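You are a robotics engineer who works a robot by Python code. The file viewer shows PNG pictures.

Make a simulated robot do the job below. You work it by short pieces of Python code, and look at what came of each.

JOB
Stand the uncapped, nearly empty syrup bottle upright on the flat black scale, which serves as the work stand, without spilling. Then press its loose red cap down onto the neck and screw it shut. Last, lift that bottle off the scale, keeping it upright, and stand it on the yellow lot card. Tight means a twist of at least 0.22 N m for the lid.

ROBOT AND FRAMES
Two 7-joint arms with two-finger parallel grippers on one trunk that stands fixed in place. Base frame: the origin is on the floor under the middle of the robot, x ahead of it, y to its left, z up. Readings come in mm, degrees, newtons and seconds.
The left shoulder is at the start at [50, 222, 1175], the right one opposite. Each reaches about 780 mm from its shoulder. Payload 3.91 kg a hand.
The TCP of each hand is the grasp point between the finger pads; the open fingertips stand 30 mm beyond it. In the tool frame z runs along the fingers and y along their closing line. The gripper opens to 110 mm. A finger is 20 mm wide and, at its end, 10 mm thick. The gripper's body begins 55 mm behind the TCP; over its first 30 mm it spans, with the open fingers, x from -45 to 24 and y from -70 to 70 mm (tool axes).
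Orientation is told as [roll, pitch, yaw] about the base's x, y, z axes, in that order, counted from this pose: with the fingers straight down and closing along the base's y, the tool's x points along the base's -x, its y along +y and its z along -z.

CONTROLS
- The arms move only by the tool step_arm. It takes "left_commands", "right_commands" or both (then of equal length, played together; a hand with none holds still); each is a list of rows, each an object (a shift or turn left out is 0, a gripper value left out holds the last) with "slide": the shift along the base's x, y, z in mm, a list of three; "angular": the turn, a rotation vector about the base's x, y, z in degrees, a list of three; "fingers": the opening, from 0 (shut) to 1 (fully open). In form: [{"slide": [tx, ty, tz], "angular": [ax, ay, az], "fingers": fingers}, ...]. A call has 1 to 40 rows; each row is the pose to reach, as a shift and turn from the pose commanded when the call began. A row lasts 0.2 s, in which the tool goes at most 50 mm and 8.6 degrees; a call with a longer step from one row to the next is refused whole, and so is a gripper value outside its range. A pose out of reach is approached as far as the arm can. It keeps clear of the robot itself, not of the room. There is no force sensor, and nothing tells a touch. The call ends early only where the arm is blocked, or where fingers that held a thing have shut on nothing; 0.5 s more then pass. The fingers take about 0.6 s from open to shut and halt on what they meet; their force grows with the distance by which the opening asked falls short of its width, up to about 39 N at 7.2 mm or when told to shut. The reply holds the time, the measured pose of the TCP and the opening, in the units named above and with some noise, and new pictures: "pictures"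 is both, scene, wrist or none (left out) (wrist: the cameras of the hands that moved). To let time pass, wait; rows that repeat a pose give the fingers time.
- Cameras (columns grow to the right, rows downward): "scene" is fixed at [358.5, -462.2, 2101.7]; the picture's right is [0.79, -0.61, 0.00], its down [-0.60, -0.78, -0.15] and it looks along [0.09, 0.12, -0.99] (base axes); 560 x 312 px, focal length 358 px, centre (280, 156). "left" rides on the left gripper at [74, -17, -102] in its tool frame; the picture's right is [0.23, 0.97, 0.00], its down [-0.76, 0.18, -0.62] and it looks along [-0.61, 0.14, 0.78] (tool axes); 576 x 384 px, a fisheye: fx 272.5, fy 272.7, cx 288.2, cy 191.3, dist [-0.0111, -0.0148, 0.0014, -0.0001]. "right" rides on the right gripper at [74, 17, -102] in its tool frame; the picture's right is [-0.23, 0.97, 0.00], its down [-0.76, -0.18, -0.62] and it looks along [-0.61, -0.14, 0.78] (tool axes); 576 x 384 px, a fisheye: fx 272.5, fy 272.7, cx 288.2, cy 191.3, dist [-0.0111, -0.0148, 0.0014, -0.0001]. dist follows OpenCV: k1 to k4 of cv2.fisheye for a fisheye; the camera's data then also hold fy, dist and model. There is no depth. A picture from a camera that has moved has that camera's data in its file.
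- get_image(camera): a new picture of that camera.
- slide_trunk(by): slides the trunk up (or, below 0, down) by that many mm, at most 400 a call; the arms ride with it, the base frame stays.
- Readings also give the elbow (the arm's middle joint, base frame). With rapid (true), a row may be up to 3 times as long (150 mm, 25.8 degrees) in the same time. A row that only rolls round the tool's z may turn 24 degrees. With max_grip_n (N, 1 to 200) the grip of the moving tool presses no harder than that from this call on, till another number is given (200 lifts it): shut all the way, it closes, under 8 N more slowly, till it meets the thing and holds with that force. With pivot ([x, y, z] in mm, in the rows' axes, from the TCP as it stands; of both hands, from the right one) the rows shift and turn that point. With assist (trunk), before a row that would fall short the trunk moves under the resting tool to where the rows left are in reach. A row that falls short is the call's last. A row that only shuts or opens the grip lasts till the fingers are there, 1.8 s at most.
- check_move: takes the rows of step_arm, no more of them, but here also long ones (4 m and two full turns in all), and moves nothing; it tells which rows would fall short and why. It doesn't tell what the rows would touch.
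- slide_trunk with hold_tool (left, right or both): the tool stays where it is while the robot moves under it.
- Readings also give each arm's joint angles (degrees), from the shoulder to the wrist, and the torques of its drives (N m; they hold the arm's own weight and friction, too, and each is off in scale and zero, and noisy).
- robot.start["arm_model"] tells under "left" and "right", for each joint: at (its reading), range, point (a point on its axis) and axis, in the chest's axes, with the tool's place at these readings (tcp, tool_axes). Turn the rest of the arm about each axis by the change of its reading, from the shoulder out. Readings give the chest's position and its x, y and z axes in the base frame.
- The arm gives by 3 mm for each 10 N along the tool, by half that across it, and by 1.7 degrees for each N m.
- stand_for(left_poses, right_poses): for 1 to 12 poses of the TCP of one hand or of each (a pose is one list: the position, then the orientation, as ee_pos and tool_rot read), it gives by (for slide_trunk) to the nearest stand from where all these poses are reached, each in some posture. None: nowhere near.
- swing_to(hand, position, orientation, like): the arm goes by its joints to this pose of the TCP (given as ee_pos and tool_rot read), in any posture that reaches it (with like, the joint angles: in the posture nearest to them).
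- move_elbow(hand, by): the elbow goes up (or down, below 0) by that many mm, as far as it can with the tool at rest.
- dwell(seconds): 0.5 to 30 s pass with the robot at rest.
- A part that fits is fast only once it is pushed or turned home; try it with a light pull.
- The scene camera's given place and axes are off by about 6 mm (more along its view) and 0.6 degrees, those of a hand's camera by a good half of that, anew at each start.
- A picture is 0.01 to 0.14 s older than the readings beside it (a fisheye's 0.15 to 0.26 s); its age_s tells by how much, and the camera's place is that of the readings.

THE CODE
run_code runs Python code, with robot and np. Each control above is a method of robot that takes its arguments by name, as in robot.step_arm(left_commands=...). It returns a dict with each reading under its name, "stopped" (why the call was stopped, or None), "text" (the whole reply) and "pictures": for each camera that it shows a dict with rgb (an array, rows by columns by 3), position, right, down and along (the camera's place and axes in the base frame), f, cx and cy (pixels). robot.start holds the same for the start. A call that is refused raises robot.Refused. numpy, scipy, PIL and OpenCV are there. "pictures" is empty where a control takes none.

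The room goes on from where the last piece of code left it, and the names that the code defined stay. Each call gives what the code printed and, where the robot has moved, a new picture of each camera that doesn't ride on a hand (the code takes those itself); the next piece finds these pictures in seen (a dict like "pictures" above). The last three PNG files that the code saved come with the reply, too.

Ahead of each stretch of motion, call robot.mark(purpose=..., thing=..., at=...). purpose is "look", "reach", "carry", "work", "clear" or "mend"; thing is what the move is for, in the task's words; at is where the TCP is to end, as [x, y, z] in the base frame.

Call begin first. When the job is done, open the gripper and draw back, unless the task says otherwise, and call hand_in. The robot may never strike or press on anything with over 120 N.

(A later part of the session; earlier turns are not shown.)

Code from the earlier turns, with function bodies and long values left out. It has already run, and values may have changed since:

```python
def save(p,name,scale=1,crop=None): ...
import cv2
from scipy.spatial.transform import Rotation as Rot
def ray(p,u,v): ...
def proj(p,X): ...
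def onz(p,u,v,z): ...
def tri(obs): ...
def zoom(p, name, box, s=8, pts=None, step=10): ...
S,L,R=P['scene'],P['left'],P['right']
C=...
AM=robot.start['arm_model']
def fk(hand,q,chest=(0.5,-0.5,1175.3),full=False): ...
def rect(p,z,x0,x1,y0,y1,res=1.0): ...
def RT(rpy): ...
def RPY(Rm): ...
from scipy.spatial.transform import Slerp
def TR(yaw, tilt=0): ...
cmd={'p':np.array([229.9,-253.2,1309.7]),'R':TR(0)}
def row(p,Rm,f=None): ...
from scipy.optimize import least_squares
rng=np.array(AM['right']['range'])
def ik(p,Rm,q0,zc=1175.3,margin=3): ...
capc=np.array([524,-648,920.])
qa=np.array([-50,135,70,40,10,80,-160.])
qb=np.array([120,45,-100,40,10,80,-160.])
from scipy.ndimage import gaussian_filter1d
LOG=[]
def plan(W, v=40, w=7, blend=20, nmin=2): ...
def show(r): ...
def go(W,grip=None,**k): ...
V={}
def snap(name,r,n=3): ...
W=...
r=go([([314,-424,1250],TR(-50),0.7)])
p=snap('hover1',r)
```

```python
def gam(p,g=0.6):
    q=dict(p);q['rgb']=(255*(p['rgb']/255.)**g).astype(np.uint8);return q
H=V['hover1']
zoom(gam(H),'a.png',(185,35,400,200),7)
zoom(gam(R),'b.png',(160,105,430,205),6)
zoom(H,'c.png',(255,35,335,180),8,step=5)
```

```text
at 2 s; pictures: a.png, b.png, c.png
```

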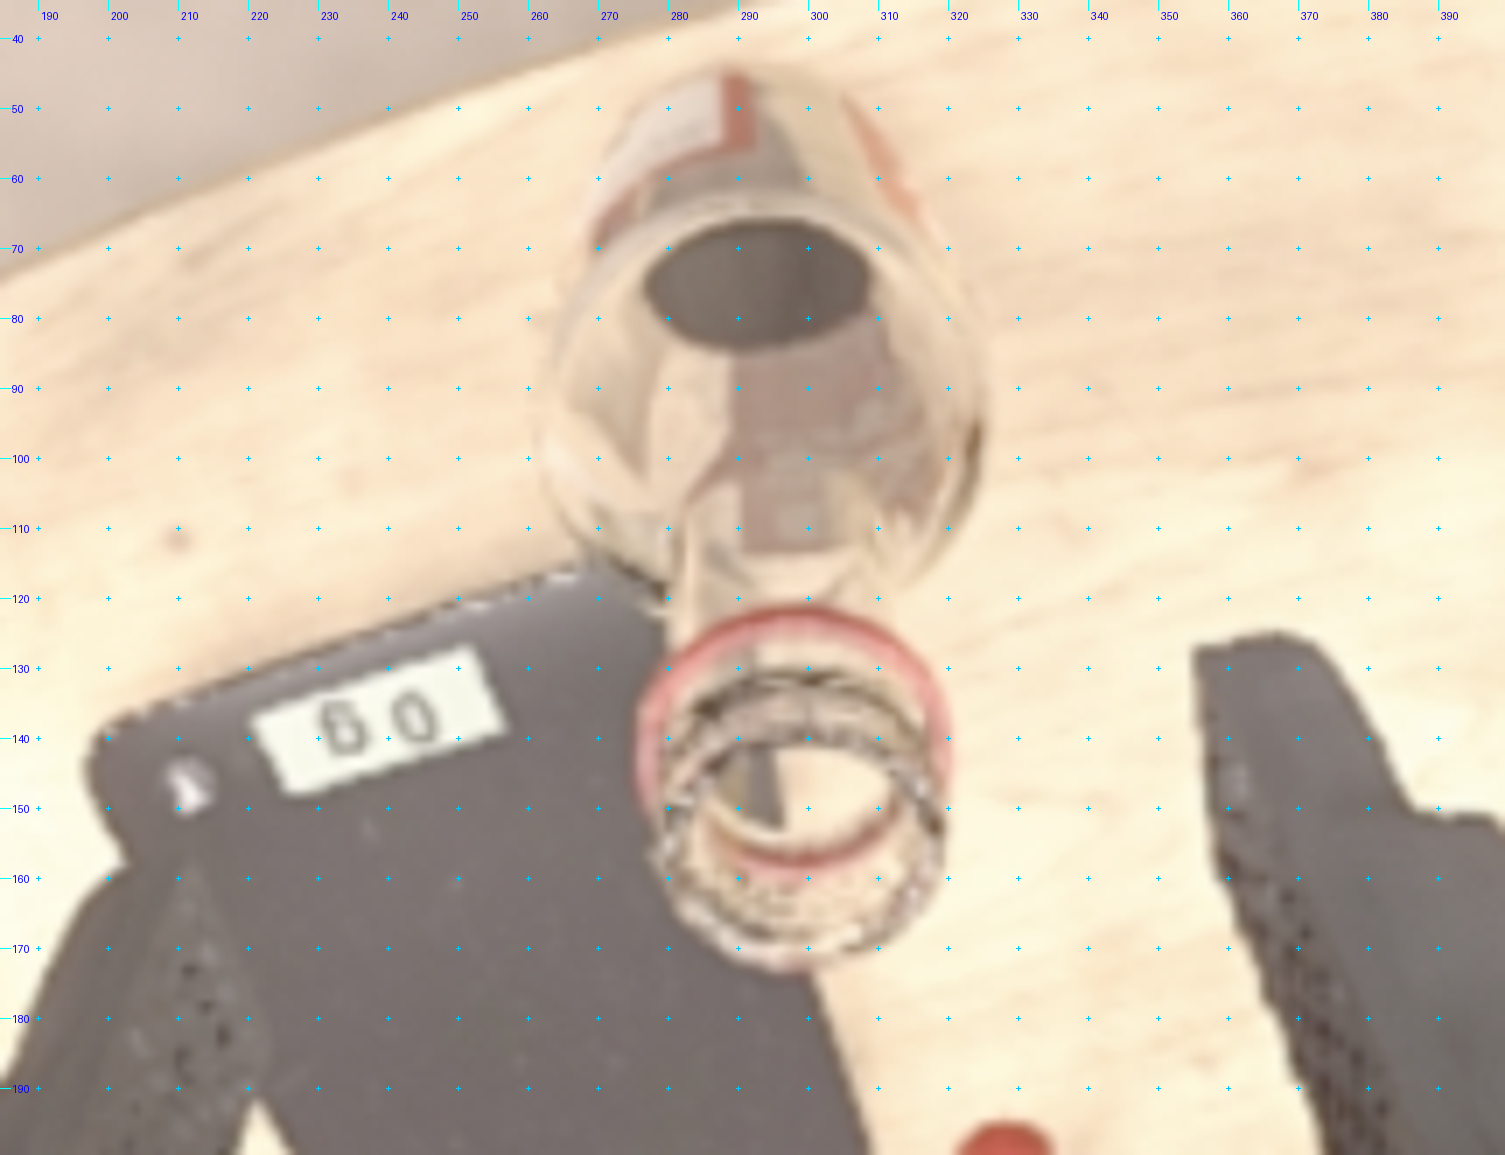

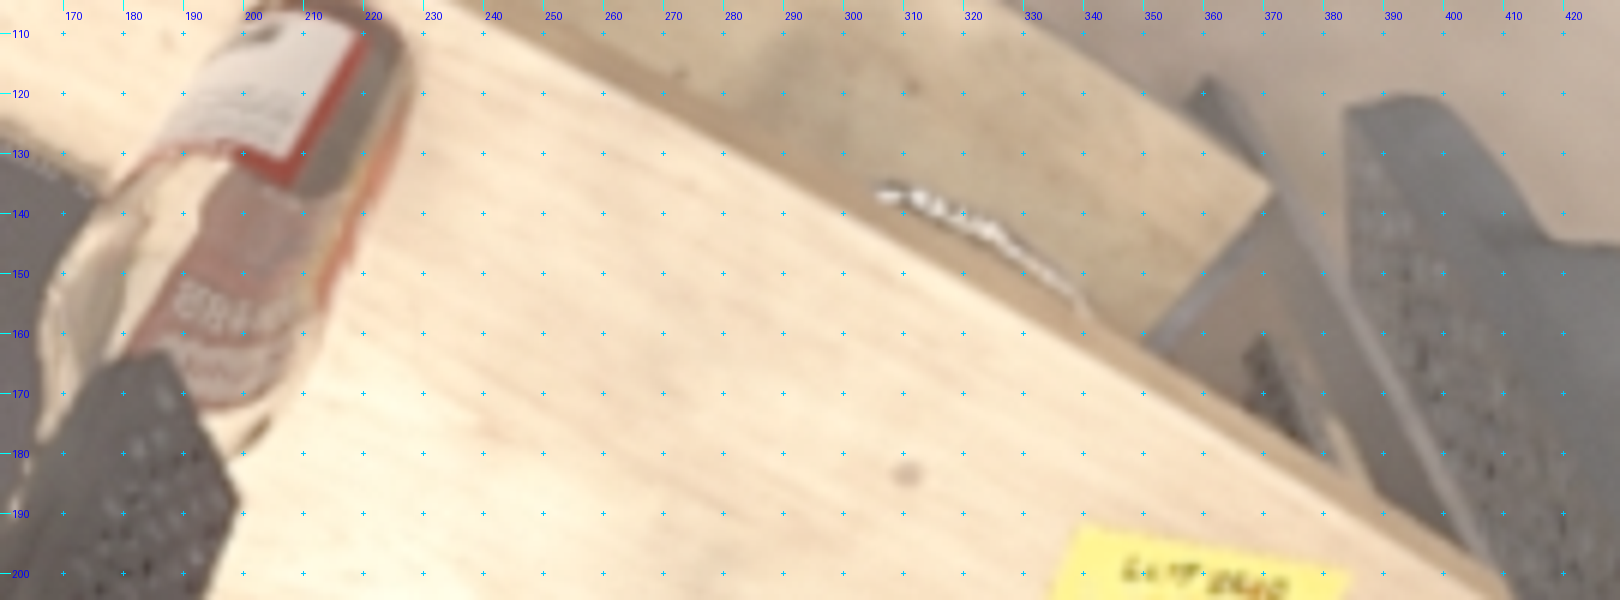

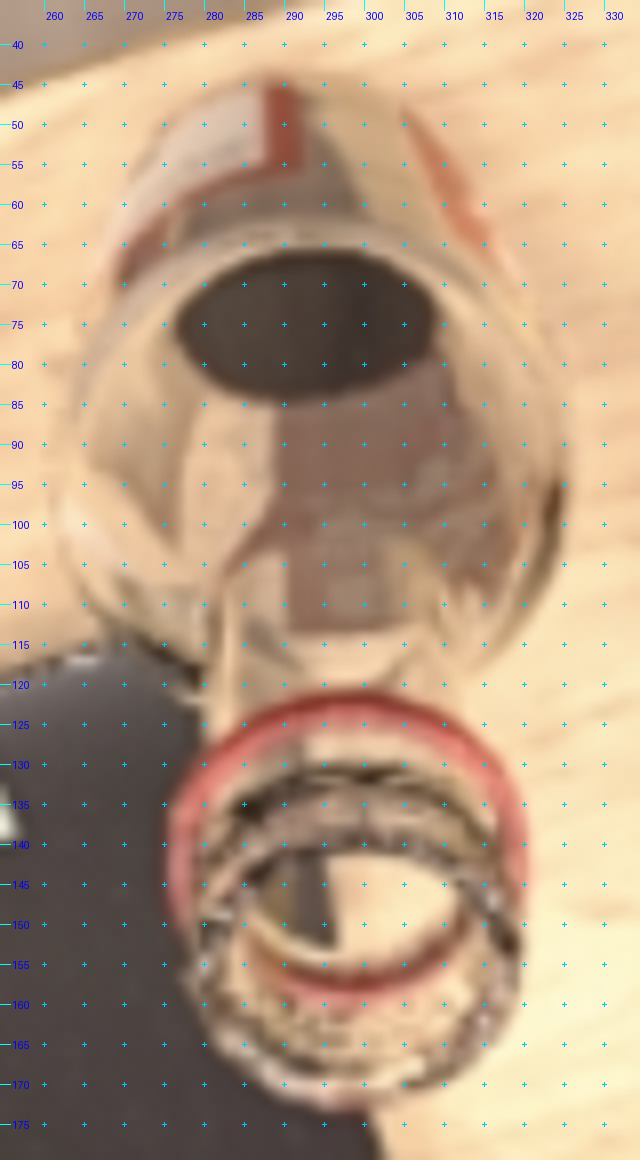

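```python
V['scene']=S;V['left']=L
def corr(p,d):
    q=dict(p);B=np.stack([p['right'],p['down'],p['along']],1)
    U,_,Vt=np.linalg.svd(B);B=U@Vt
    q['position']=p['position']+B@d[:3];B2=B@Rot.from_rotvec(d[3:6],degrees=True).as_matrix()
    q['right'],q['down'],q['along']=B2.T;return q
def blob(p,u,v,rad=3.5):
    g=cv2.GaussianBlur(p['rgb'].astype(np.float32).mean(2),(0,0),0.7)
    for _ in range(4):
        yy,xx=np.mgrid[int(v)-8:int(v)+10,int(u)-8:int(u)+10];dd=np.hypot(xx-u,yy-v);G=g[yy,xx]
        bg=np.median(G[(dd>rad)&(dd<rad+3)]);w=np.clip(bg-G,0,None)*(dd<rad);w=np.clip(w-0.4*w.max(),0,None)
        u,v=(w*xx).sum()/w.sum(),(w*yy).sum()/w.sum()
    return (round(float(u),2),round(float(v),2))
OBS={}  # name -> {view:(u,v)}
for i,(s,l,r_) in enumerate(C): OBS['T_c%d'%i]={'scene':s,'left':l,'start':r_}
K={'T_k1':{'scene':(343.6,176),'left':(92.5,134.5),'start':(225.6,219)},
'T_k2':{'scene':(302,70.2),'left':(225.3,196),'start':(370.5,226.3),'hover1':(522.5,62)},
'T_k3':{'scene':(284.8,132),'start':(310.8,183.5),'hover1':(440.5,53.5)},
'T_k4':{'scene':(306.6,114),'start':(318.8,213),'hover1':(473,82)},
'T_k5':{'scene':(267.8,260.5),'start':(141.5,99),'hover1':(210,111.5)},
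'T_k6':{'scene':(250.8,293.7),'start':(108,65.5),'hover1':(153.5,113.5)},
'T_k7':{'scene':(274.5,299),'start':(98,95),'hover1':(168.5,147.5)},
'T_k8':{'scene':(290.3,58.3),'left':(249,198.5),'start':(391,220.5)}}
for k,o in K.items(): OBS[k]={v:blob(V[v],*uv) for v,uv in o.items()};print(k,OBS[k])
OBS['S_btn']={'scene':(285,270.2),'start':(123.7,122),'hover1':(211.6,147)}
OBS['S_logo']={'scene':(342,259.5),'start':(130,186.5),'hover1':(271.7,208)}
OBS['S_d1']={'scene':(292.5,243.3),'start':(154.5,141.7),'hover1':(257.3,139)}
OBS['S_d2']={'scene':(290,263),'start':(131.3,130.5),'hover1':(225.5,148.8)}
OBS['S_d3']={'scene':(282.2,262),'start':(134.3,121),'hover1':(220,137.2)}
OBS['S_d4']={'scene':(284.7,242.2),'start':(157.7,132),'hover1':(251.5,126.5)}
FING=[('start',110,1,-1,(187.3,162.8)),('start',110,-1,-1,(199.8,188)),('start',110,1,1,(383.5,122)),('start',110,-1,1,(384.3,152.5)),('hover1',77.7,1,1,(354.8,127)),('hover1',77.7,-1,1,(357.5,157.5)),('hover1',77.7,1,-1,(212,157))]
def BA():
    hv=[v for v in V if v not in('scene','left') and any(v in o for o in OBS.values())]
    names=list(OBS)
    X0=np.array([tri([(V[v],*uv) for v,uv in OBS[n].items()])[0] for n in names])
    def unpack(x):
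        cams={'scene':corr(S,x[0:6]),'left':corr(L,x[6:12])}
        for i,v in enumerate(hv): cams[v]=corr(V[v],x[12:18]+x[23+6*i:29+6*i])
        return cams,x[23+6*len(hv):].reshape(-1,3)
    def f(x,verbose=False):
        cams,X=unpack(x);res=[]
        for n,Xp in zip(names,X):
            for v,uv in OBS[n].items():
                e=proj(cams[v],Xp)[0]-uv;res+=list(e/0.4)
                if verbose and np.abs(e).max()>0.9:print('  res',n,v,e)
            if n[0]=='T':res.append((Xp[2]-x[18])/0.3)
            if n[0]=='S':res.append((Xp[2]-x[19])/0.5)
        for v,op,sx,sy,uv in FING:
            r=V[v]['r'];Xp=np.array(r['right_ee_pos'])+RT(r['right_tool_rot'])@np.array([sx*(10+x[20]),sy*(op/2+x[21]),30+x[22]])
            e=proj(corr(V[v],x[12:18]),Xp)[0]-uv;res+=list(e/0.7)
            if verbose:print('  fing',v,e)
        res+=list(x[0:6]/[4,4,7,.4,.4,.4])+list(x[6:12]/[2.5,2.5,4,.25,.25,.25])+list(x[12:18]/[2.5,2.5,4,.25,.25,.25])+list(x[20:23]/[.5,.5,.7])
        for i in range(len(hv)):res+=list(x[23+6*i:29+6*i]/[.4,.4,.4,.07,.07,.07])
        return np.array(res)
    x0=np.r_[np.zeros(18),910,933,0,0,0,np.zeros(6*len(hv)),X0.ravel()]
    s=least_squares(f,x0,loss='soft_l1',f_scale=2);f(s.x,True)
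    sd=np.sqrt(np.diag(np.linalg.inv(s.jac.T@s.jac)))
    print('scene',s.x[:6],'\nleft',s.x[6:12],'\nright',s.x[12:18],'+-',sd[12:18],'\nz',s.x[18:20],sd[18:20],'fing',s.x[20:23],'cost',s.cost,len(s.fun))
    cams,X=unpack(s.x);return s.x,cams,dict(zip(names,X))
xs,CAM,PTS=BA()
print(PTS)
for z in(1170,1180,1190):print(onz(CAM['scene'],259,208.7,z),onz(CAM['hover1'],298.7,154.5,z),onz(CAM['hover1'],298,141.5,z))
```

```text
T_k1 {'scene': (343.5, 176.22), 'left': (92.51, 134.5), 'start': (225.62, 219.17)}
T_k2 {'scene': (302.16, 70.27), 'left': (225.42, 196.32), 'start': (370.56, 226.53), 'hover1': (522.19, 62.17)}
T_k3 {'scene': (285.0, 132.01), 'start': (310.74, 183.76), 'hover1': (440.41, 53.83)}
T_k4 {'scene': (306.56, 113.99), 'start': (319.22, 213.1), 'hover1': (472.72, 82.18)}
T_k5 {'scene': (267.79, 260.67), 'start': (141.45, 99.24), 'hover1': (209.93, 111.62)}
T_k6 {'scene': (250.92, 293.72), 'start': (107.85, 65.64), 'hover1': (153.23, 113.82)}
T_k7 {'scene': (274.56, 299.03), 'start': (98.16, 94.91), 'hover1': (168.68, 147.59)}
T_k8 {'scene': (290.3, 58.38), 'left': (249.1, 198.8), 'start': (391.33, 220.69)}
  fing start [0.13 1.26]
  fing start [0.16 0.95]
  fing start [-0.71  1.79]
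  fing start [-0.06  1.12]
  fing hover1 [ 0.13 -1.6 ]
  fing hover1 [ 0.59 -1.84]
  fing hover1 [ 0.1  -2.35]
scene [ 2.05 -0.41 -3.54  0.06  0.56  0.21] 
left [ 3.21  4.38 -1.7  -0.55  0.12  0.07] 
right [ 2.44 -2.18  4.66  0.17  0.18 -0.07] +- [0.47 0.64 1.34 0.15 0.16 0.14] 
z [887.51 906.99] [3.18 3.29] fing [-0.68  0.2   0.04] cost 42.23234321105299 175
{'T_c0': array([ 586.57, -204.2 ,  887.54]), 'T_c1': array([641.5 , -87.59, 887.53]), 'T_c2': array([ 712.38, -120.  ,  887.56]), 'T_c3': array([ 656.72, -237.98,  887.53]), 'T_k1': array([ 610.37, -513.6 ,  887.49]), 'T_k2': array([ 733.73, -130.24,  887.47]), 'T_k3': array([ 546.6 , -270.24,  887.49]), 'T_k4': array([ 645.83, -265.7 ,  887.48]), 'T_k5': array([ 235.07, -576.81,  887.52]), 'T_k6': array([ 128.24, -625.75,  887.53]), 'T_k7': array([ 178.64, -686.37,  887.54]), 'T_k8': array([727.09, -67.93, 887.49]), 'S_btn': array([ 263.4 , -633.84,  907.1 ]), 'S_logo': array([ 429.07, -720.29,  906.96]), 'S_d1': array([ 334.68, -581.02,  906.96]), 'S_d2': array([ 289.36, -625.71,  907.05]), 'S_d3': array([ 271.37, -606.97,  906.95]), 'S_d4': array([ 315.55, -562.39,  906.9 ])}
[ 325.49 -433.49 1170.  ] [ 335.18 -443.83 1170.  ] [ 329.54 -434.43 1170.  ]
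[ 325.86 -433.81 1180.  ] [ 332.07 -438.81 1180.  ] [ 326.75 -429.95 1180.  ]
[ 326.23 -434.14 1190.  ] [ 328.96 -433.78 1190.  ] [ 323.96 -425.46 1190.  ]
at 2 s; pictures: none, as the robot has not moved
```

```python
def camtool(v):
    p=V[v];r=p['r'];Rt=RT(r['right_tool_rot']);tp=np.array(r['right_ee_pos'])
    print(v,Rt.T@(p['position']-tp),*[np.round(Rt.T@p[k],4).tolist() for k in('right','down','along')])
    t,Rf=fk('right',r['right_joint angles'],r['chest position']);print('   fk',t,RPY(Rf),'read',tp,r['right_tool_rot'],r['chest position'],r['chest axes'])
camtool('start');camtool('hover1')
print(LOG[-1]['text'])
p=robot.get_image(camera='right')['pictures']['right'];print({k:v for k,v in p.items() if k!='rgb'},H['position'],np.abs(p['rgb'].astype(int)-H['rgb']).mean())
pl=robot.get_image(camera='left')['pictures']['left'];print(pl['position'])
save(pl,'a.png',2)
```

```text
start [  75.92   17.28 -101.5 ] [-0.2289, 0.9734, 0.001] [-0.7619, -0.1785, -0.6227] [-0.6058, -0.1433, 0.7825]
   fk [ 229.98 -253.35 1309.02] [ 0.04  0.07 -0.1 ] read [ 229.9 -253.1 1310. ] [0.1, -0.1, 0.0] [0.5, -0.5, 1175.3] [[1.0, -0.0002, 0.0], [0.0002, 1.0, 0.0], [0.0, 0.0, 1.0]]
hover1 [  74.03   15.89 -101.14] [-0.2249, 0.9743, -0.0002] [-0.7623, -0.1761, -0.6227] [-0.6069, -0.14, 0.7824]
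   fk [ 313.96 -424.48 1249.32] [  0.11   0.11 -50.12] read [ 313.3 -423.  1248.3] [0.1, 0.1, -50.2] [0.6, -0.6, 1175.4] [[1.0, 0.0, -0.0001], [0.0, 1.0, 0.0001], [0.0001, -0.0001, 1.0]]
t: 2.4
left_ee_pos: [337.2, -59.0, 1309.5]
left_tool_rot: [0.0, 0.0, 0.1]
left_opening: 109.9
left_joint angles: [133.3, -1.8, -81.7, 64.7, -51.1, 111.6, -102.5]
left_joint torques: [9.41, 3.28, 3.82, -2.52, -0.05, -0.07, 0.1]
left_elbow: [264.8, 191.1, 1381.2]
right_ee_pos: [313.3, -423.0, 1248.3]
right_tool_rot: [0.1, 0.1, -50.2]
right_opening: 78.0
right_joint angles: [9.9, 127.3, 9.0, 95.3, -50.1, 103.6, -119.9]
right_joint torques: [4.5, 9.45, 4.98, -2.58, -0.01, -0.15, 0.03]
right_elbow: [38.6, -458.3, 1357.6]
right joints allow a turn about the tool's z of: [300.0, -60.0]
trunk travel left (down, up): [-417.0, 65.0]
chest position: [0.6, -0.6, 1175.4]
chest axes: [[1.0, 0.0, -0.0001], [0.0, 1.0, 0.0001], [0.0001, -0.0001, 1.0]]
{'position': array([ 278.1, -356.2, 1349.6]), 'right': array([0.89, 0.45, 0.  ]), 'down': array([ 0.35, -0.7 ,  0.62]), 'along': array([ 0.28, -0.55, -0.78]), 'f': 272.5, 'cx': 288.2, 'cy': 191.3, 'fy': 272.7, 'dist': array([-0.01, -0.01,  0.  , -0.  ]), 'model': 'fisheye', 'age_s': 0.218} [ 278.1 -356.2 1349.6] 8.986988208912036
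[ 261.1  -77.8 1411.5]
at 2 s; pictures: a.png
```

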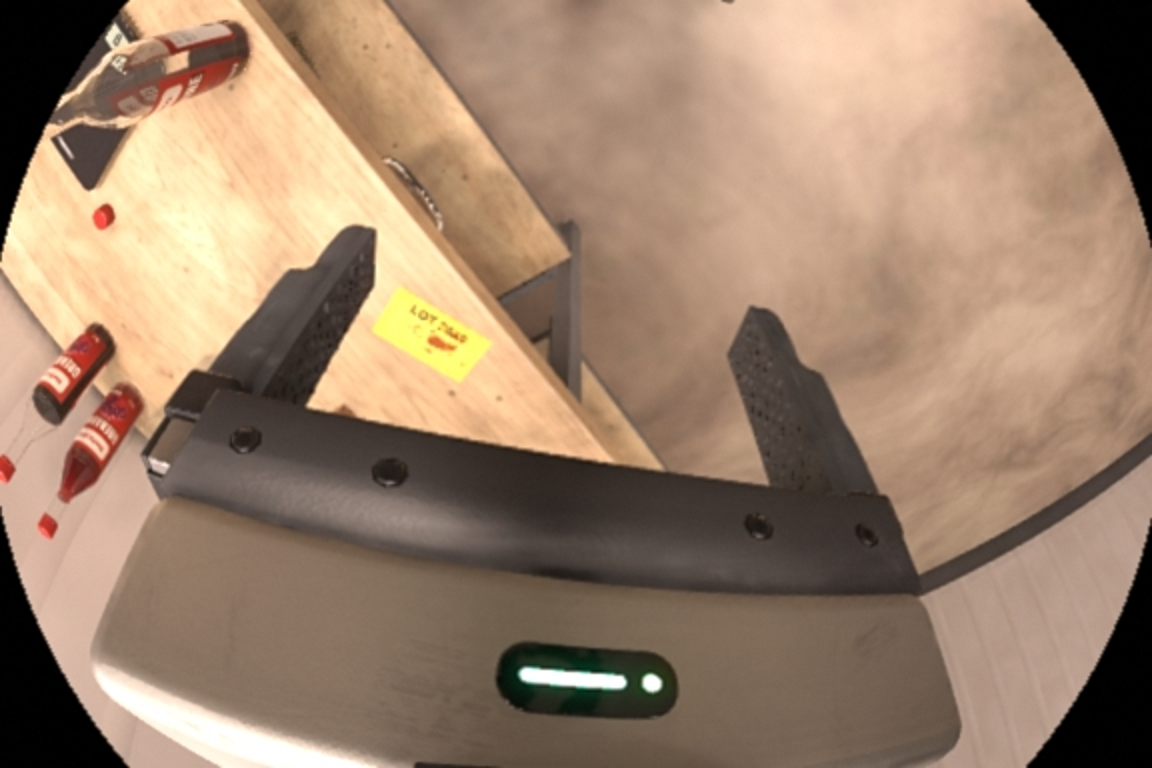

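```python
B0=np.array([[-0.2265,0.974,0.0],[-0.7622,-0.1772,-0.6227],[-0.6065,-0.141,0.7824]]).T
U,_,Vt=np.linalg.svd(B0);B0=U@Vt
T0=dict(R,position=np.array([74.,17,-102]),right=B0[:,0],down=B0[:,1],along=B0[:,2])
def toolpose(p):
    B=np.stack([p['right'],p['down'],p['along']],1);U,_,Vt=np.linalg.svd(B);Rt=U@Vt@B0.T
    return p['position']-Rt@T0['position'],Rt
def withpose(p,t,Rt):
    B=Rt@B0;return dict(p,position=np.array(t)+Rt@T0['position'],right=B[:,0],down=B[:,1],along=B[:,2])
def BA(src='cam',sp=.5,sr=.07,verb=True):
    hv=[v for v in V if v not in('scene','left') and any(v in o for o in OBS.values())]
    VV=dict(V)
    for v in hv:
        r=V[v]['r']
        if src=='read':VV[v]=withpose(V[v],r['right_ee_pos'],RT(r['right_tool_rot']))
        if src=='fk':VV[v]=withpose(V[v],*fk('right',r['right_joint angles'],r['chest position']))
    names=list(OBS)
    X0=np.array([PTS[n] if n in PTS else tri([(V[v],*uv) for v,uv in OBS[n].items()])[0] for n in names])
    by={}
    for i,n in enumerate(names):
        for v,uv in OBS[n].items(): by.setdefault(v,([],[]));by[v][0].append(i);by[v][1].append(uv)
    iT=[i for i,n in enumerate(names) if n[0]=='T'];iS=[i for i,n in enumerate(names) if n[0]=='S']
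    def unpack(x):
        cams={'scene':corr(S,x[0:6]),'left':corr(L,x[6:12])}
        for i,v in enumerate(hv): cams[v]=corr(VV[v],x[12:18]+x[23+6*i:29+6*i])
        return cams,x[23+6*len(hv):].reshape(-1,3)
    def f(x,verbose=False):
        cams,X=unpack(x);res=[]
        for v,(ii,uv) in by.items():
            e=proj(cams[v],X[ii])-uv;res.append(e.ravel()/0.35)
            if verbose:
                for i,ee in zip(ii,e):
                    if np.abs(ee).max()>0.8:print('  res',names[i],v,ee)
        res+=[(X[iT,2]-x[18])/.3,(X[iS,2]-x[19])/.5]
        e=proj(corr(T0,x[12:18]),[[sx*(10+x[20]),sy*(op/2+x[21]),30+x[22]] for v,op,sx,sy,uv in FING])-[a[4] for a in FING]
        if verbose:print('fing',e.ravel())
        res+=[e.ravel()/.5,x[0:6]/[4,4,7,.4,.4,.4],x[6:12]/[2.5,2.5,4,.25,.25,.25],x[12:18]/[2.5,2.5,4,.25,.25,.25],x[20:23]/[.5,.5,.7]]
        for i in range(len(hv)):res.append(x[23+6*i:29+6*i]/[sp,sp,sp,sr,sr,sr])
        return np.concatenate(res)
    x0=np.r_[np.zeros(18),890,910,0,0,0,np.zeros(6*len(hv)),X0.ravel()]
    s=least_squares(f,x0,loss='soft_l1',f_scale=2,x_scale='jac');f(s.x,verb)
    sd=np.sqrt(np.diag(np.linalg.inv(s.jac.T@s.jac)))
    print(src,'scene',s.x[:6],'\nleft',s.x[6:12],'\nright',s.x[12:18],'+-',sd[12:18],'\nz',s.x[18:20],sd[18:20],'fing',s.x[20:23],'cost',s.cost,len(s.fun))
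    if verb:print(dict(zip(hv,s.x[23:23+6*len(hv)].reshape(-1,6))))
    cams,X=unpack(s.x);return s.x,cams,dict(zip(names,X))
BA('read',verb=False);BA('fk',verb=False)
xs,CAM,PTS=BA()
def circ(c,rad,n=60):
    a=np.linspace(0,2*np.pi,n,endpoint=False);return np.array(c)+rad*np.stack([np.cos(a),np.sin(a),0*a],1)
print('mouth',tri([(CAM['scene'],258.6,208.6),(CAM['hover1'],298.6,154.8)]))
print('ring',tri([(CAM['scene'],259.1,208.8),(CAM['hover1'],297.9,141.5)]))
print('syrup surf',tri([(CAM['scene'],262.2,209),(CAM['hover1'],292,69.5)]))
print('cap',tri([(CAM['scene'],354.6,223.3),(CAM['hover1'],328.5,202.5),(CAM['left'],51.3,107.8)]))
print('other top',tri([(CAM['scene'],496,163),(CAM['left'],21.3,265.5)]))
m=tri([(CAM['scene'],258.6,208.6),(CAM['hover1'],298.6,154.8)])[0]
mod=np.r_[circ(m,13),circ(m-[0,0,17],15.5),circ([m[0],m[1],xs[18]],34),circ([m[0],m[1],xs[18]+180],35)]
zoom(H,'a.png',(255,35,335,180),7,pts=proj(CAM['hover1'],mod))
zoom(L,'b.png',(0,0,140,90),8,pts=proj(CAM['left'],mod))
zoom(R,'c.png',(130,90,240,240),6,pts=proj(CAM['start'],mod))
```

```text
read scene [ 1.79 -0.26 -0.34  0.12  0.49  0.3 ] 
left [ 3.45  4.76 -2.74 -0.61  0.09  0.13] 
right [ 1.55 -3.31  3.4   0.15  0.22  0.05] +- [0.48 0.62 1.33 0.16 0.16 0.11] 
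z [891.52 910.54] [3.14 3.2 ] fing [-0.5   0.58  0.02] cost 36.48749891659938 175
fk scene [ 2.01 -0.74 -1.88  0.    0.57  0.26] 
left [ 2.09  4.51 -2.23 -0.57  0.01  0.09] 
right [ 1.88 -3.73  3.32 -0.01  0.1   0.02] +- [0.44 0.6  1.32 0.15 0.15 0.1 ] 
z [890.69 909.95] [3.08 3.13] fing [-0.49  0.59  0.02] cost 30.861383095695118 175
fing [-0.03 -0.04  0.18  0.12  0.04  0.28  0.64  0.09 -0.57  0.07  0.   -0.09  0.01 -0.43]
cam scene [ 1.83 -0.06 -3.59  0.08  0.53  0.29] 
left [ 3.77  4.36 -2.59 -0.56  0.11  0.14] 
right [ 1.52 -3.46  3.83  0.11  0.23  0.04] +- [0.44 0.59 1.28 0.15 0.15 0.1 ] 
z [887.87 907.01] [3.14 3.19] fing [-0.52  0.44  0.03] cost 29.89611433297498 175
{'start': array([-0.27, -0.22,  0.44,  0.02, -0.09,  0.16]), 'hover1': array([-0.01,  0.06, -0.39, -0.  ,  0.09, -0.22])}
mouth (array([ 325.83, -432.29, 1192.93]), [1.1, 1.1])
ring (array([ 326.01, -432.7 , 1173.69]), [1.3, 1.3])
syrup surf (array([ 325.02, -431.89,  947.02]), [1.3, 1.3])
cap (array([ 536.51, -657.99,  895.21]), [0.1, 0.7, 0.8])
other top (array([ 881.1 , -717.63, 1191.17]), [0.3, 0.3])
at 2 s; pictures: a.png, b.png, c.png
```

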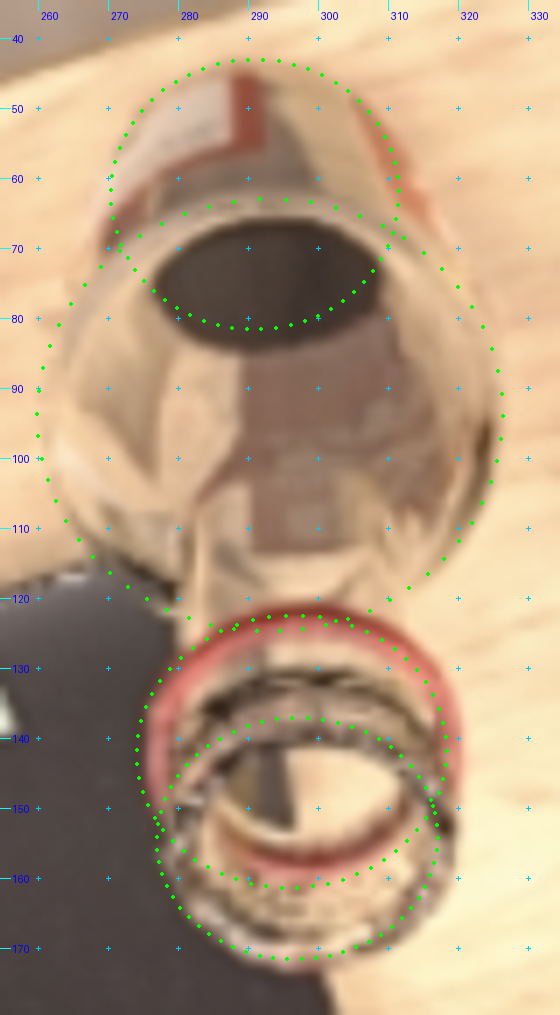

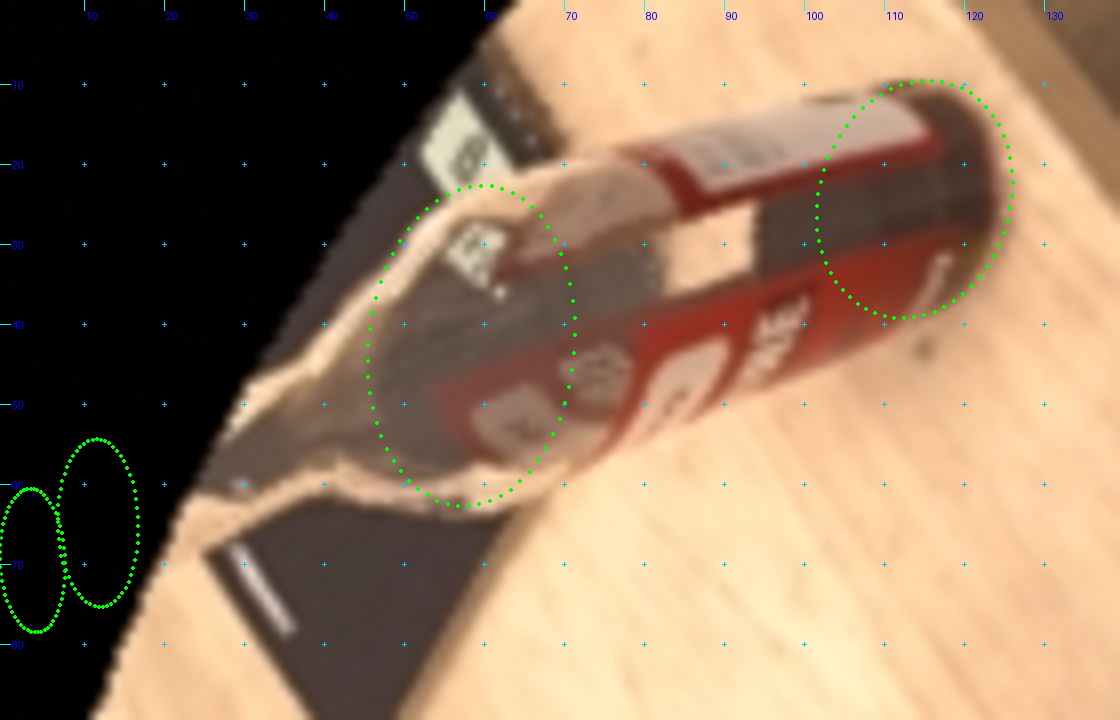

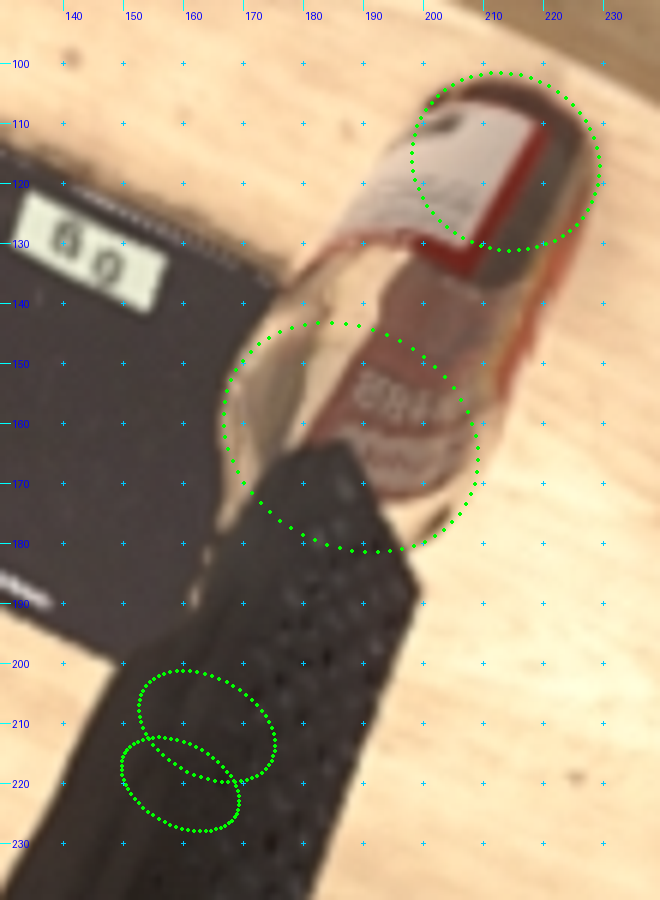

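```python
r=go([([328.2,-432.1,1222],TR(-50),0.55),([328.2,-432.1,1180],TR(-50),0.45)],v=30)
p=snap('pre1',r);print(toolpose(p)[0]);save(p,'a.png',2)
TC=corr(T0,xs[12:18])
zoom(gam(p),'b.png',(220,110,380,250),7,pts=proj(TC,np.r_[circ([0,0,-13],13),circ([0,0,4],15.5)]))
```

```text
3.7 None [327.1, -430.7, 1180.9] [0.0, 0.1, -50.2] open 51.1 
  q [9.2, 121.9, 2.8, 102.2, -56.2, 95.0, -118.0] 
  tau [4.45, 9.85, 5.47, -2.58, 0.02, -0.07, 0.05] elbow [44.1, -473.2, 1332.5] chest 1175.2
cam pos spread [0. 0. 0.]
[ 327.05 -431.2  1179.1 ]
at 4 s; pictures: scene, a.png, b.png
```

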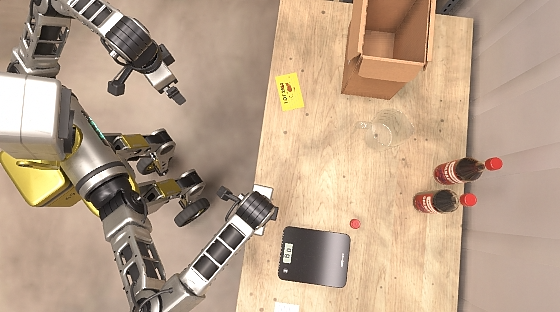

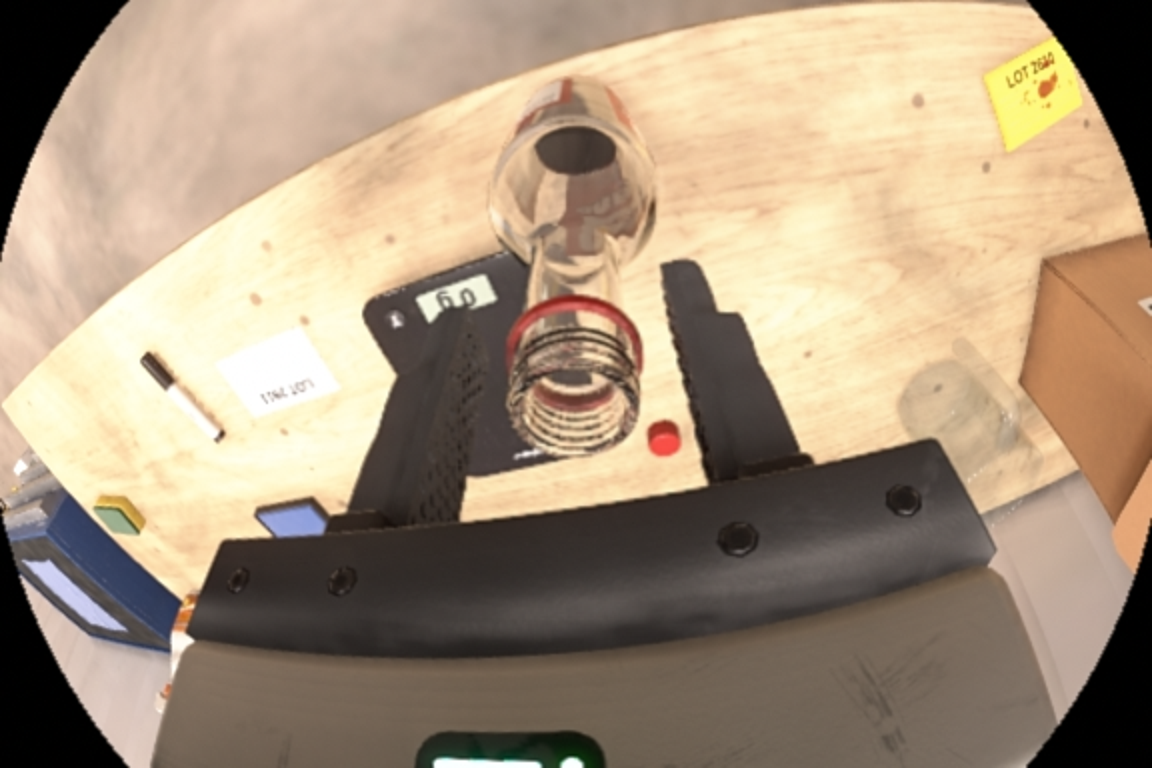

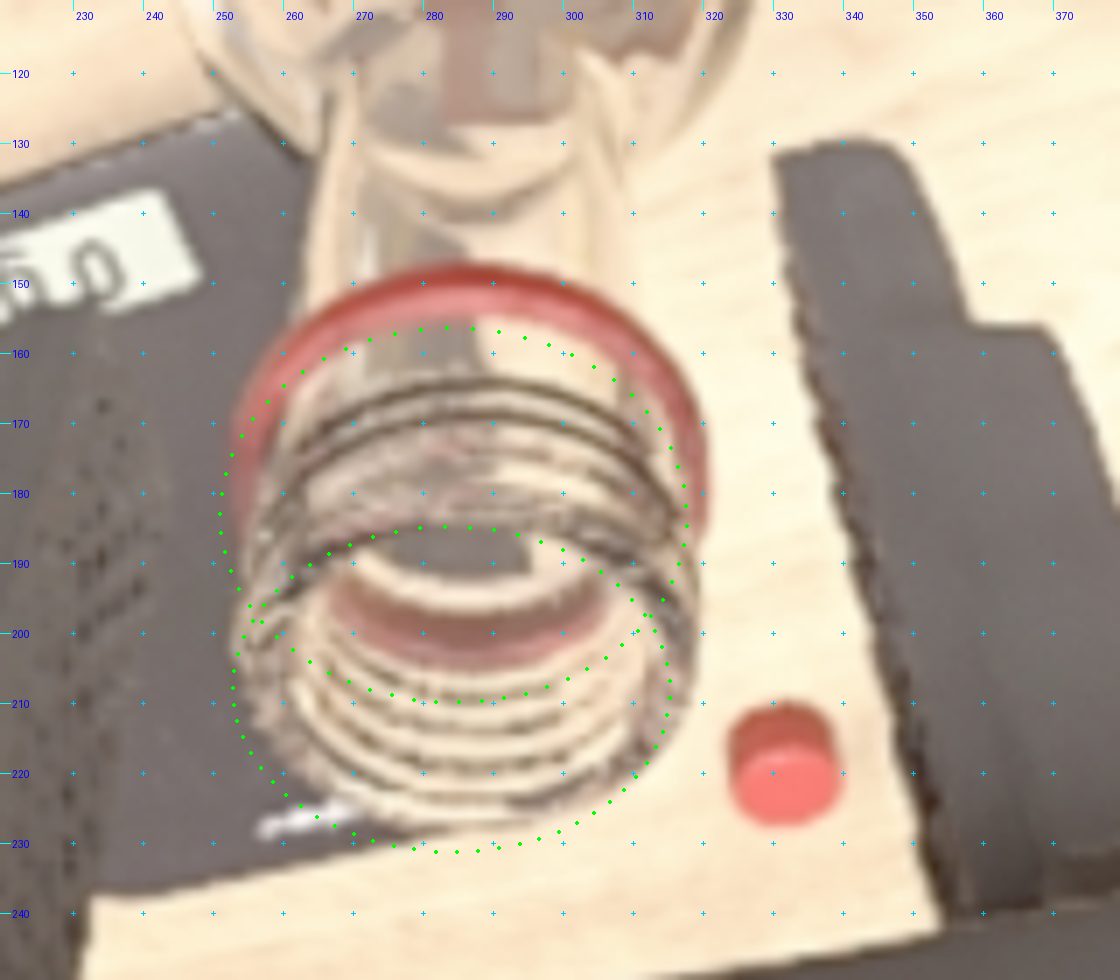

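```python
def addknots(v,names):
    c=corr(V[v],xs[12:18])
    for n in names:
        uv=proj(c,PTS[n])[0];b=blob(V[v],*uv,rad=4);OBS[n][v]=b;print(v,n,uv,b)
addknots('pre1',['T_k1','T_k2','T_k3','T_k4','T_k5','T_k6','T_k7'])
OBS['S_d1']['pre1']=(249,149.3);OBS['S_d4']['pre1']=(242.6,136)
FING.append(('pre1',50.6,1,1,(329.5,131.6)))
xs,CAM,PTS=BA()
from scipy.ndimage import map_coordinates
def redness(p):
    a=p['rgb'].astype(float)+8;return (a[...,0]-a[...,1])/(a[...,0]+a[...,1])
def edge_out(p,c,angs,r0,r1,img=None,thr=None):
    g=(p['rgb'][...,0].astype(float)-p['rgb'][...,1]) if img is None else img;out=[]
    for a in np.radians(angs):
        rr=np.arange(r0,r1,.1);u=c[0]+rr*np.cos(a);v=c[1]+rr*np.sin(a)
        s=gaussian_filter1d(map_coordinates(g,[v,u],order=3),5);i=np.argmin(np.gradient(s));out.append((u[i],v[i]))
    return np.array(out)
def cyl_res(cam,E,c,rad,h,ax=np.array([0,0,1.])):
    # signed distance of edge points from the outline of a cylinder (top centre c, height h below)
    e1=np.cross(ax,[0,1,0.]);e1/=np.linalg.norm(e1);e2=np.cross(ax,e1);a=np.linspace(0,2*np.pi,120,endpoint=False)
    ring=rad*(np.outer(np.cos(a),e1)+np.outer(np.sin(a),e2))
    uv=proj(cam,np.r_[c+ring,c-ax*h+ring]);b=np.linspace(0,2*np.pi,360,endpoint=False);Nn=np.stack([np.cos(b),np.sin(b)])
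    return (E@Nn-(uv@Nn).max(0)).max(1)
E1=edge_out(V['hover1'],(298,141),np.arange(170,371,10),17,27);E2=edge_out(V['pre1'],(286.5,177),np.arange(175,366,10),27,39)
s=least_squares(lambda x:np.r_[cyl_res(CAM['hover1'],E1,x[:3],x[3],3.5),cyl_res(CAM['pre1'],E2,x[:3],x[3],3.5)],[326,-432,1174,15.5]);print('ring',s.x,s.fun.std())
print('mouth',tri([(CAM['pre1'],286.2,203.5),(CAM['hover1'],298.6,154.8)]))
print('syrup',tri([(CAM['pre1'],287.5,67.5),(CAM['hover1'],292,69.5)]),onz(CAM['pre1'],287.5,67.5,947))
ringfit=s.x
for z in (1186,1189,1192): print(onz(CAM['pre1'],286.2,204.5,z))
m=np.r_[s.x[:2],1189.5]
mod=np.r_[circ(m,13),circ(s.x[:3],s.x[3]),circ([m[0],m[1],xs[18]+5],34),circ([m[0],m[1],xs[18]+175],34)]
zoom(V['pre1'],'a.png',(230,30,345,240),6,pts=proj(CAM['pre1'],mod));print(toolpose(corr(CAM['pre1'],-xs[12:18]))[0])
```

```text
pre1 T_k1 [401.9  178.68] (403.53, 176.72)
pre1 T_k2 [541.92  63.93] (542.86, 61.47)
pre1 T_k3 [457.34  53.04] (458.64, 50.37)
pre1 T_k4 [491.35  85.75] (492.68, 83.11)
pre1 T_k5 [193.45 120.94] (194.59, 119.2)
pre1 T_k6 [132.1  124.02] (132.91, 122.6)
pre1 T_k7 [150.76 161.01] (151.81, 159.83)
fing [-0.04 -0.07  0.13  0.1   0.18  0.3   0.72  0.07 -0.39  0.08  0.11 -0.12  0.05 -0.47 -0.44 -0.02]
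cam scene [ 1.83 -0.15 -0.47  0.16  0.43  0.12] 
left [ 5.07  4.63 -2.91 -0.53  0.2   0.06] 
right [ 1.11 -3.41  3.87  0.13  0.36  0.04] +- [0.4  0.56 1.18 0.13 0.14 0.1 ] 
z [889.88 908.25] [2.34 2.51] fing [-0.53  0.45  0.02] cost 42.70366286348573 201
{'start': array([-0.01, -0.18,  0.52,  0.02, -0.01,  0.07]), 'hover1': array([ 0.22, -0.46, -0.67,  0.09,  0.19, -0.33]), 'pre1': array([-0.49,  0.8 ,  0.29, -0.13, -0.14,  0.06])}
ring [ 330.08 -436.07 1166.12   17.32] 0.5161434539376474
mouth (array([ 328.69, -434.09, 1186.02]), [0.2, 0.2])
syrup (array([ 328.34, -432.13,  928.52]), [0.8, 0.8]) [ 326.28 -427.72  947.  ]
[ 328.78 -434.65 1186.  ]
[ 327.62 -432.3  1189.  ]
[ 326.45 -429.95 1192.  ]
[ 326.79 -432.49 1179.53]
at 4 s; pictures: a.png
```

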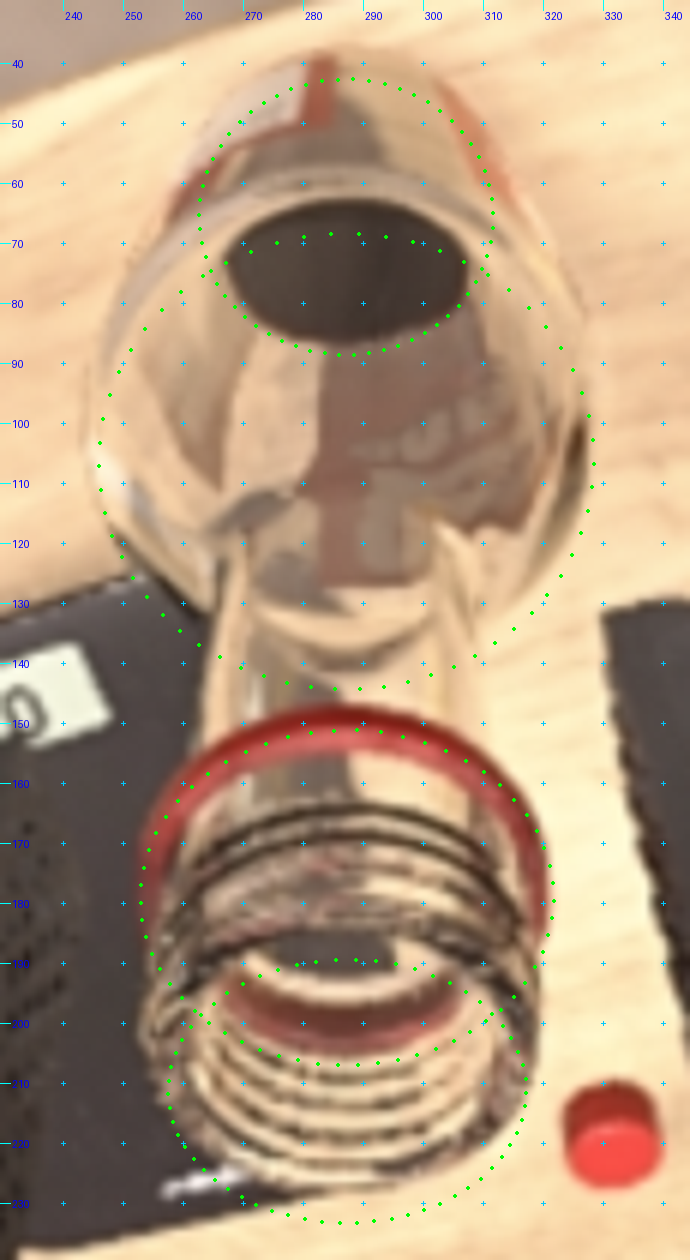

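```python
for v in('start','hover1','pre1'):
    t,Rt=toolpose(V[v]);r=V[v]['r'];t2,R2=fk('right',r['right_joint angles'],r['chest position'])
    print(v,'cam',t,RPY(Rt),'fk',t2,RPY(R2),'read',r['right_ee_pos'],r['right_tool_rot'])
for src in('read','fk'):
    x_,C_,P_=BA(src)
    s=least_squares(lambda x:np.r_[cyl_res(C_['hover1'],E1,x[:3],x[3],3.5),cyl_res(C_['pre1'],E2,x[:3],x[3],3.5)],[326,-432,1174,15.5]);print('ring',s.x,s.fun.std())
    print('mouth',tri([(C_['pre1'],286.2,203.5),(C_['hover1'],298.6,154.8)]),tri([(C_['pre1'],286.2,204.5),(C_['scene'],258.6,208.6)]),'tcp',toolpose(corr(C_['pre1'],-x_[12:18]))[0])
```

```text
start cam [ 227.9  -253.1  1309.49] [ 0.05 -0.08 -0.14] fk [ 229.98 -253.35 1309.02] [ 0.04  0.07 -0.1 ] read [229.9, -253.1, 1310.0] [0.1, -0.1, 0.0]
hover1 cam [ 312.56 -423.63 1247.45] [  0.11   0.09 -50.11] fk [ 313.96 -424.48 1249.32] [  0.11   0.11 -50.12] read [313.3, -423.0, 1248.3] [0.1, 0.1, -50.2]
pre1 cam [ 327.05 -431.2  1179.1 ] [  0.     0.16 -50.18] fk [ 327.84 -431.8  1180.24] [ -0.     0.16 -50.14] read [327.1, -430.7, 1180.9] [0.0, 0.1, -50.2]
fing [ 0.02 -0.01  0.19  0.15  0.07  0.28  0.66  0.05 -0.41  0.06  0.14 -0.13  0.   -0.39 -0.37 -0.04]
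read scene [ 1.69 -0.39  3.88  0.18  0.38  0.13] 
left [ 4.36  4.98 -3.27 -0.56  0.15  0.05] 
right [ 1.29 -3.26  3.33  0.16  0.3   0.06] +- [0.4  0.56 1.2  0.13 0.14 0.1 ] 
z [894.75 913.04] [2.35 2.52] fing [-0.5   0.62  0.  ] cost 45.75555438425697 201
{'start': array([-0.16, -0.23,  0.36,  0.02, -0.06,  0.13]), 'hover1': array([ 0.23, -0.39, -0.8 ,  0.09,  0.26, -0.42]), 'pre1': array([-0.29,  0.59,  0.39, -0.1 , -0.08,  0.04])}
ring [ 330.14 -434.47 1169.     17.19] 0.7125859823280641
mouth (array([ 328.85, -432.53, 1188.68]), [0.4, 0.4]) (array([ 325.99, -429.25, 1194.04]), [0.7, 0.7]) tcp [ 327.08 -431.71 1181.09]
fing [ 0.   -0.05  0.21  0.07  0.13  0.31  0.7   0.08 -0.41  0.08  0.14 -0.12 -0.02 -0.42 -0.41 -0.02]
fk scene [ 1.97 -0.86  2.1   0.09  0.45  0.09] 
left [ 3.31  4.69 -2.43 -0.52  0.11  0.01] 
right [ 1.47 -3.61  3.4   0.03  0.24  0.04] +- [0.39 0.56 1.19 0.13 0.13 0.1 ] 
z [892.93 911.35] [2.31 2.47] fing [-0.5   0.59 -0.01] cost 43.476538795615326 201
{'start': array([-0.1 , -0.  ,  0.18, -0.02, -0.03,  0.07]), 'hover1': array([ 0.27, -0.9 , -0.38,  0.16,  0.2 , -0.4 ]), 'pre1': array([-0.46,  0.8 ,  0.29, -0.12, -0.11,  0.06])}
ring [ 331.45 -437.21 1166.24   17.51] 0.7068322831293249
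mouth (array([ 330.02, -434.98, 1186.68]), [0.4, 0.4]) (array([ 326.53, -430.96, 1193.14]), [1.0, 1.0]) tcp [ 327.65 -433.03 1180.67]
at 4 s; pictures: none, as the robot has not moved
```

```python
def grip(f,n=None):
    kw={} if n is None else {'max_grip_n':n}
    r=robot.step_arm(right_commands=[{'fingers':f}],**kw);cmd['f']=f;LOG.append(r);show(r);return r
r=grip(0.0,35)
p=snap('held1',r);print(toolpose(p)[0]);save(p,'a.png',2)
zoom(gam(p),'b.png',(220,110,380,250),7)
xs,CAM,PTS=BA('cam',1.0,0.25)
Sc=CAM['scene']
SC=np.array([onz(Sc,*uv,xs[19]) for uv in [(283,224.5),(351,234),(345,288.5),(276.5,279)]]);print(SC,SC.mean(0))
print('cap top',tri([(Sc,355,223.3),(CAM['hover1'],328.6,204.5),(CAM['left'],49.5,109),(CAM['pre1'],331.9,221.9)]))
print('card',np.mean([PTS['T_c%d'%i] for i in range(4)],0))
```

```text
4.7 None [327.1, -431.1, 1180.7] [0.1, 0.1, -50.2] open 27.2 
  q [9.3, 121.8, 2.8, 102.2, -56.3, 95.0, -118.0] 
  tau [4.39, 10.79, 5.61, -2.52, 0.01, -0.01, 0.03] elbow [45.1, -474.3, 1331.6] chest 1175.2
cam pos spread [0. 0. 0.]
[ 327.04 -431.59 1178.95]
fing [-0.01 -0.07  0.16  0.07  0.16  0.31  0.73  0.08 -0.41  0.08  0.13 -0.12  0.01 -0.45 -0.44 -0.02]
cam scene [ 1.91 -0.65  2.14  0.05  0.4   0.1 ] 
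left [ 3.75  3.97 -2.46 -0.43  0.13  0.06] 
right [ 1.41 -3.4   3.63  0.11  0.26  0.02] +- [0.52 0.66 1.23 0.19 0.18 0.11] 
z [891.1  909.16] [3.2  3.29] fing [-0.52  0.52 -0.03] cost 24.749975073619982 201
{'start': array([-0.1 , -0.18,  1.39,  0.08, -0.06,  0.08]), 'hover1': array([-0.04, -0.24, -0.84,  0.11,  0.19, -0.45]), 'pre1': array([-0.9 ,  0.55,  0.22, -0.2 , -0.19,  0.04])}
[[ 345.15 -511.58  909.16]
 [ 502.02 -671.52  909.16]
 [ 378.63 -791.48  909.16]
 [ 223.6  -634.36  909.16]] [ 362.35 -652.23  909.16]
cap top (array([ 533.98, -653.46,  907.13]), [0.5, 1.8, 0.4, 1.1])
card [ 644.45 -161.66  891.14]
at 5 s; pictures: scene, a.png, b.png
```

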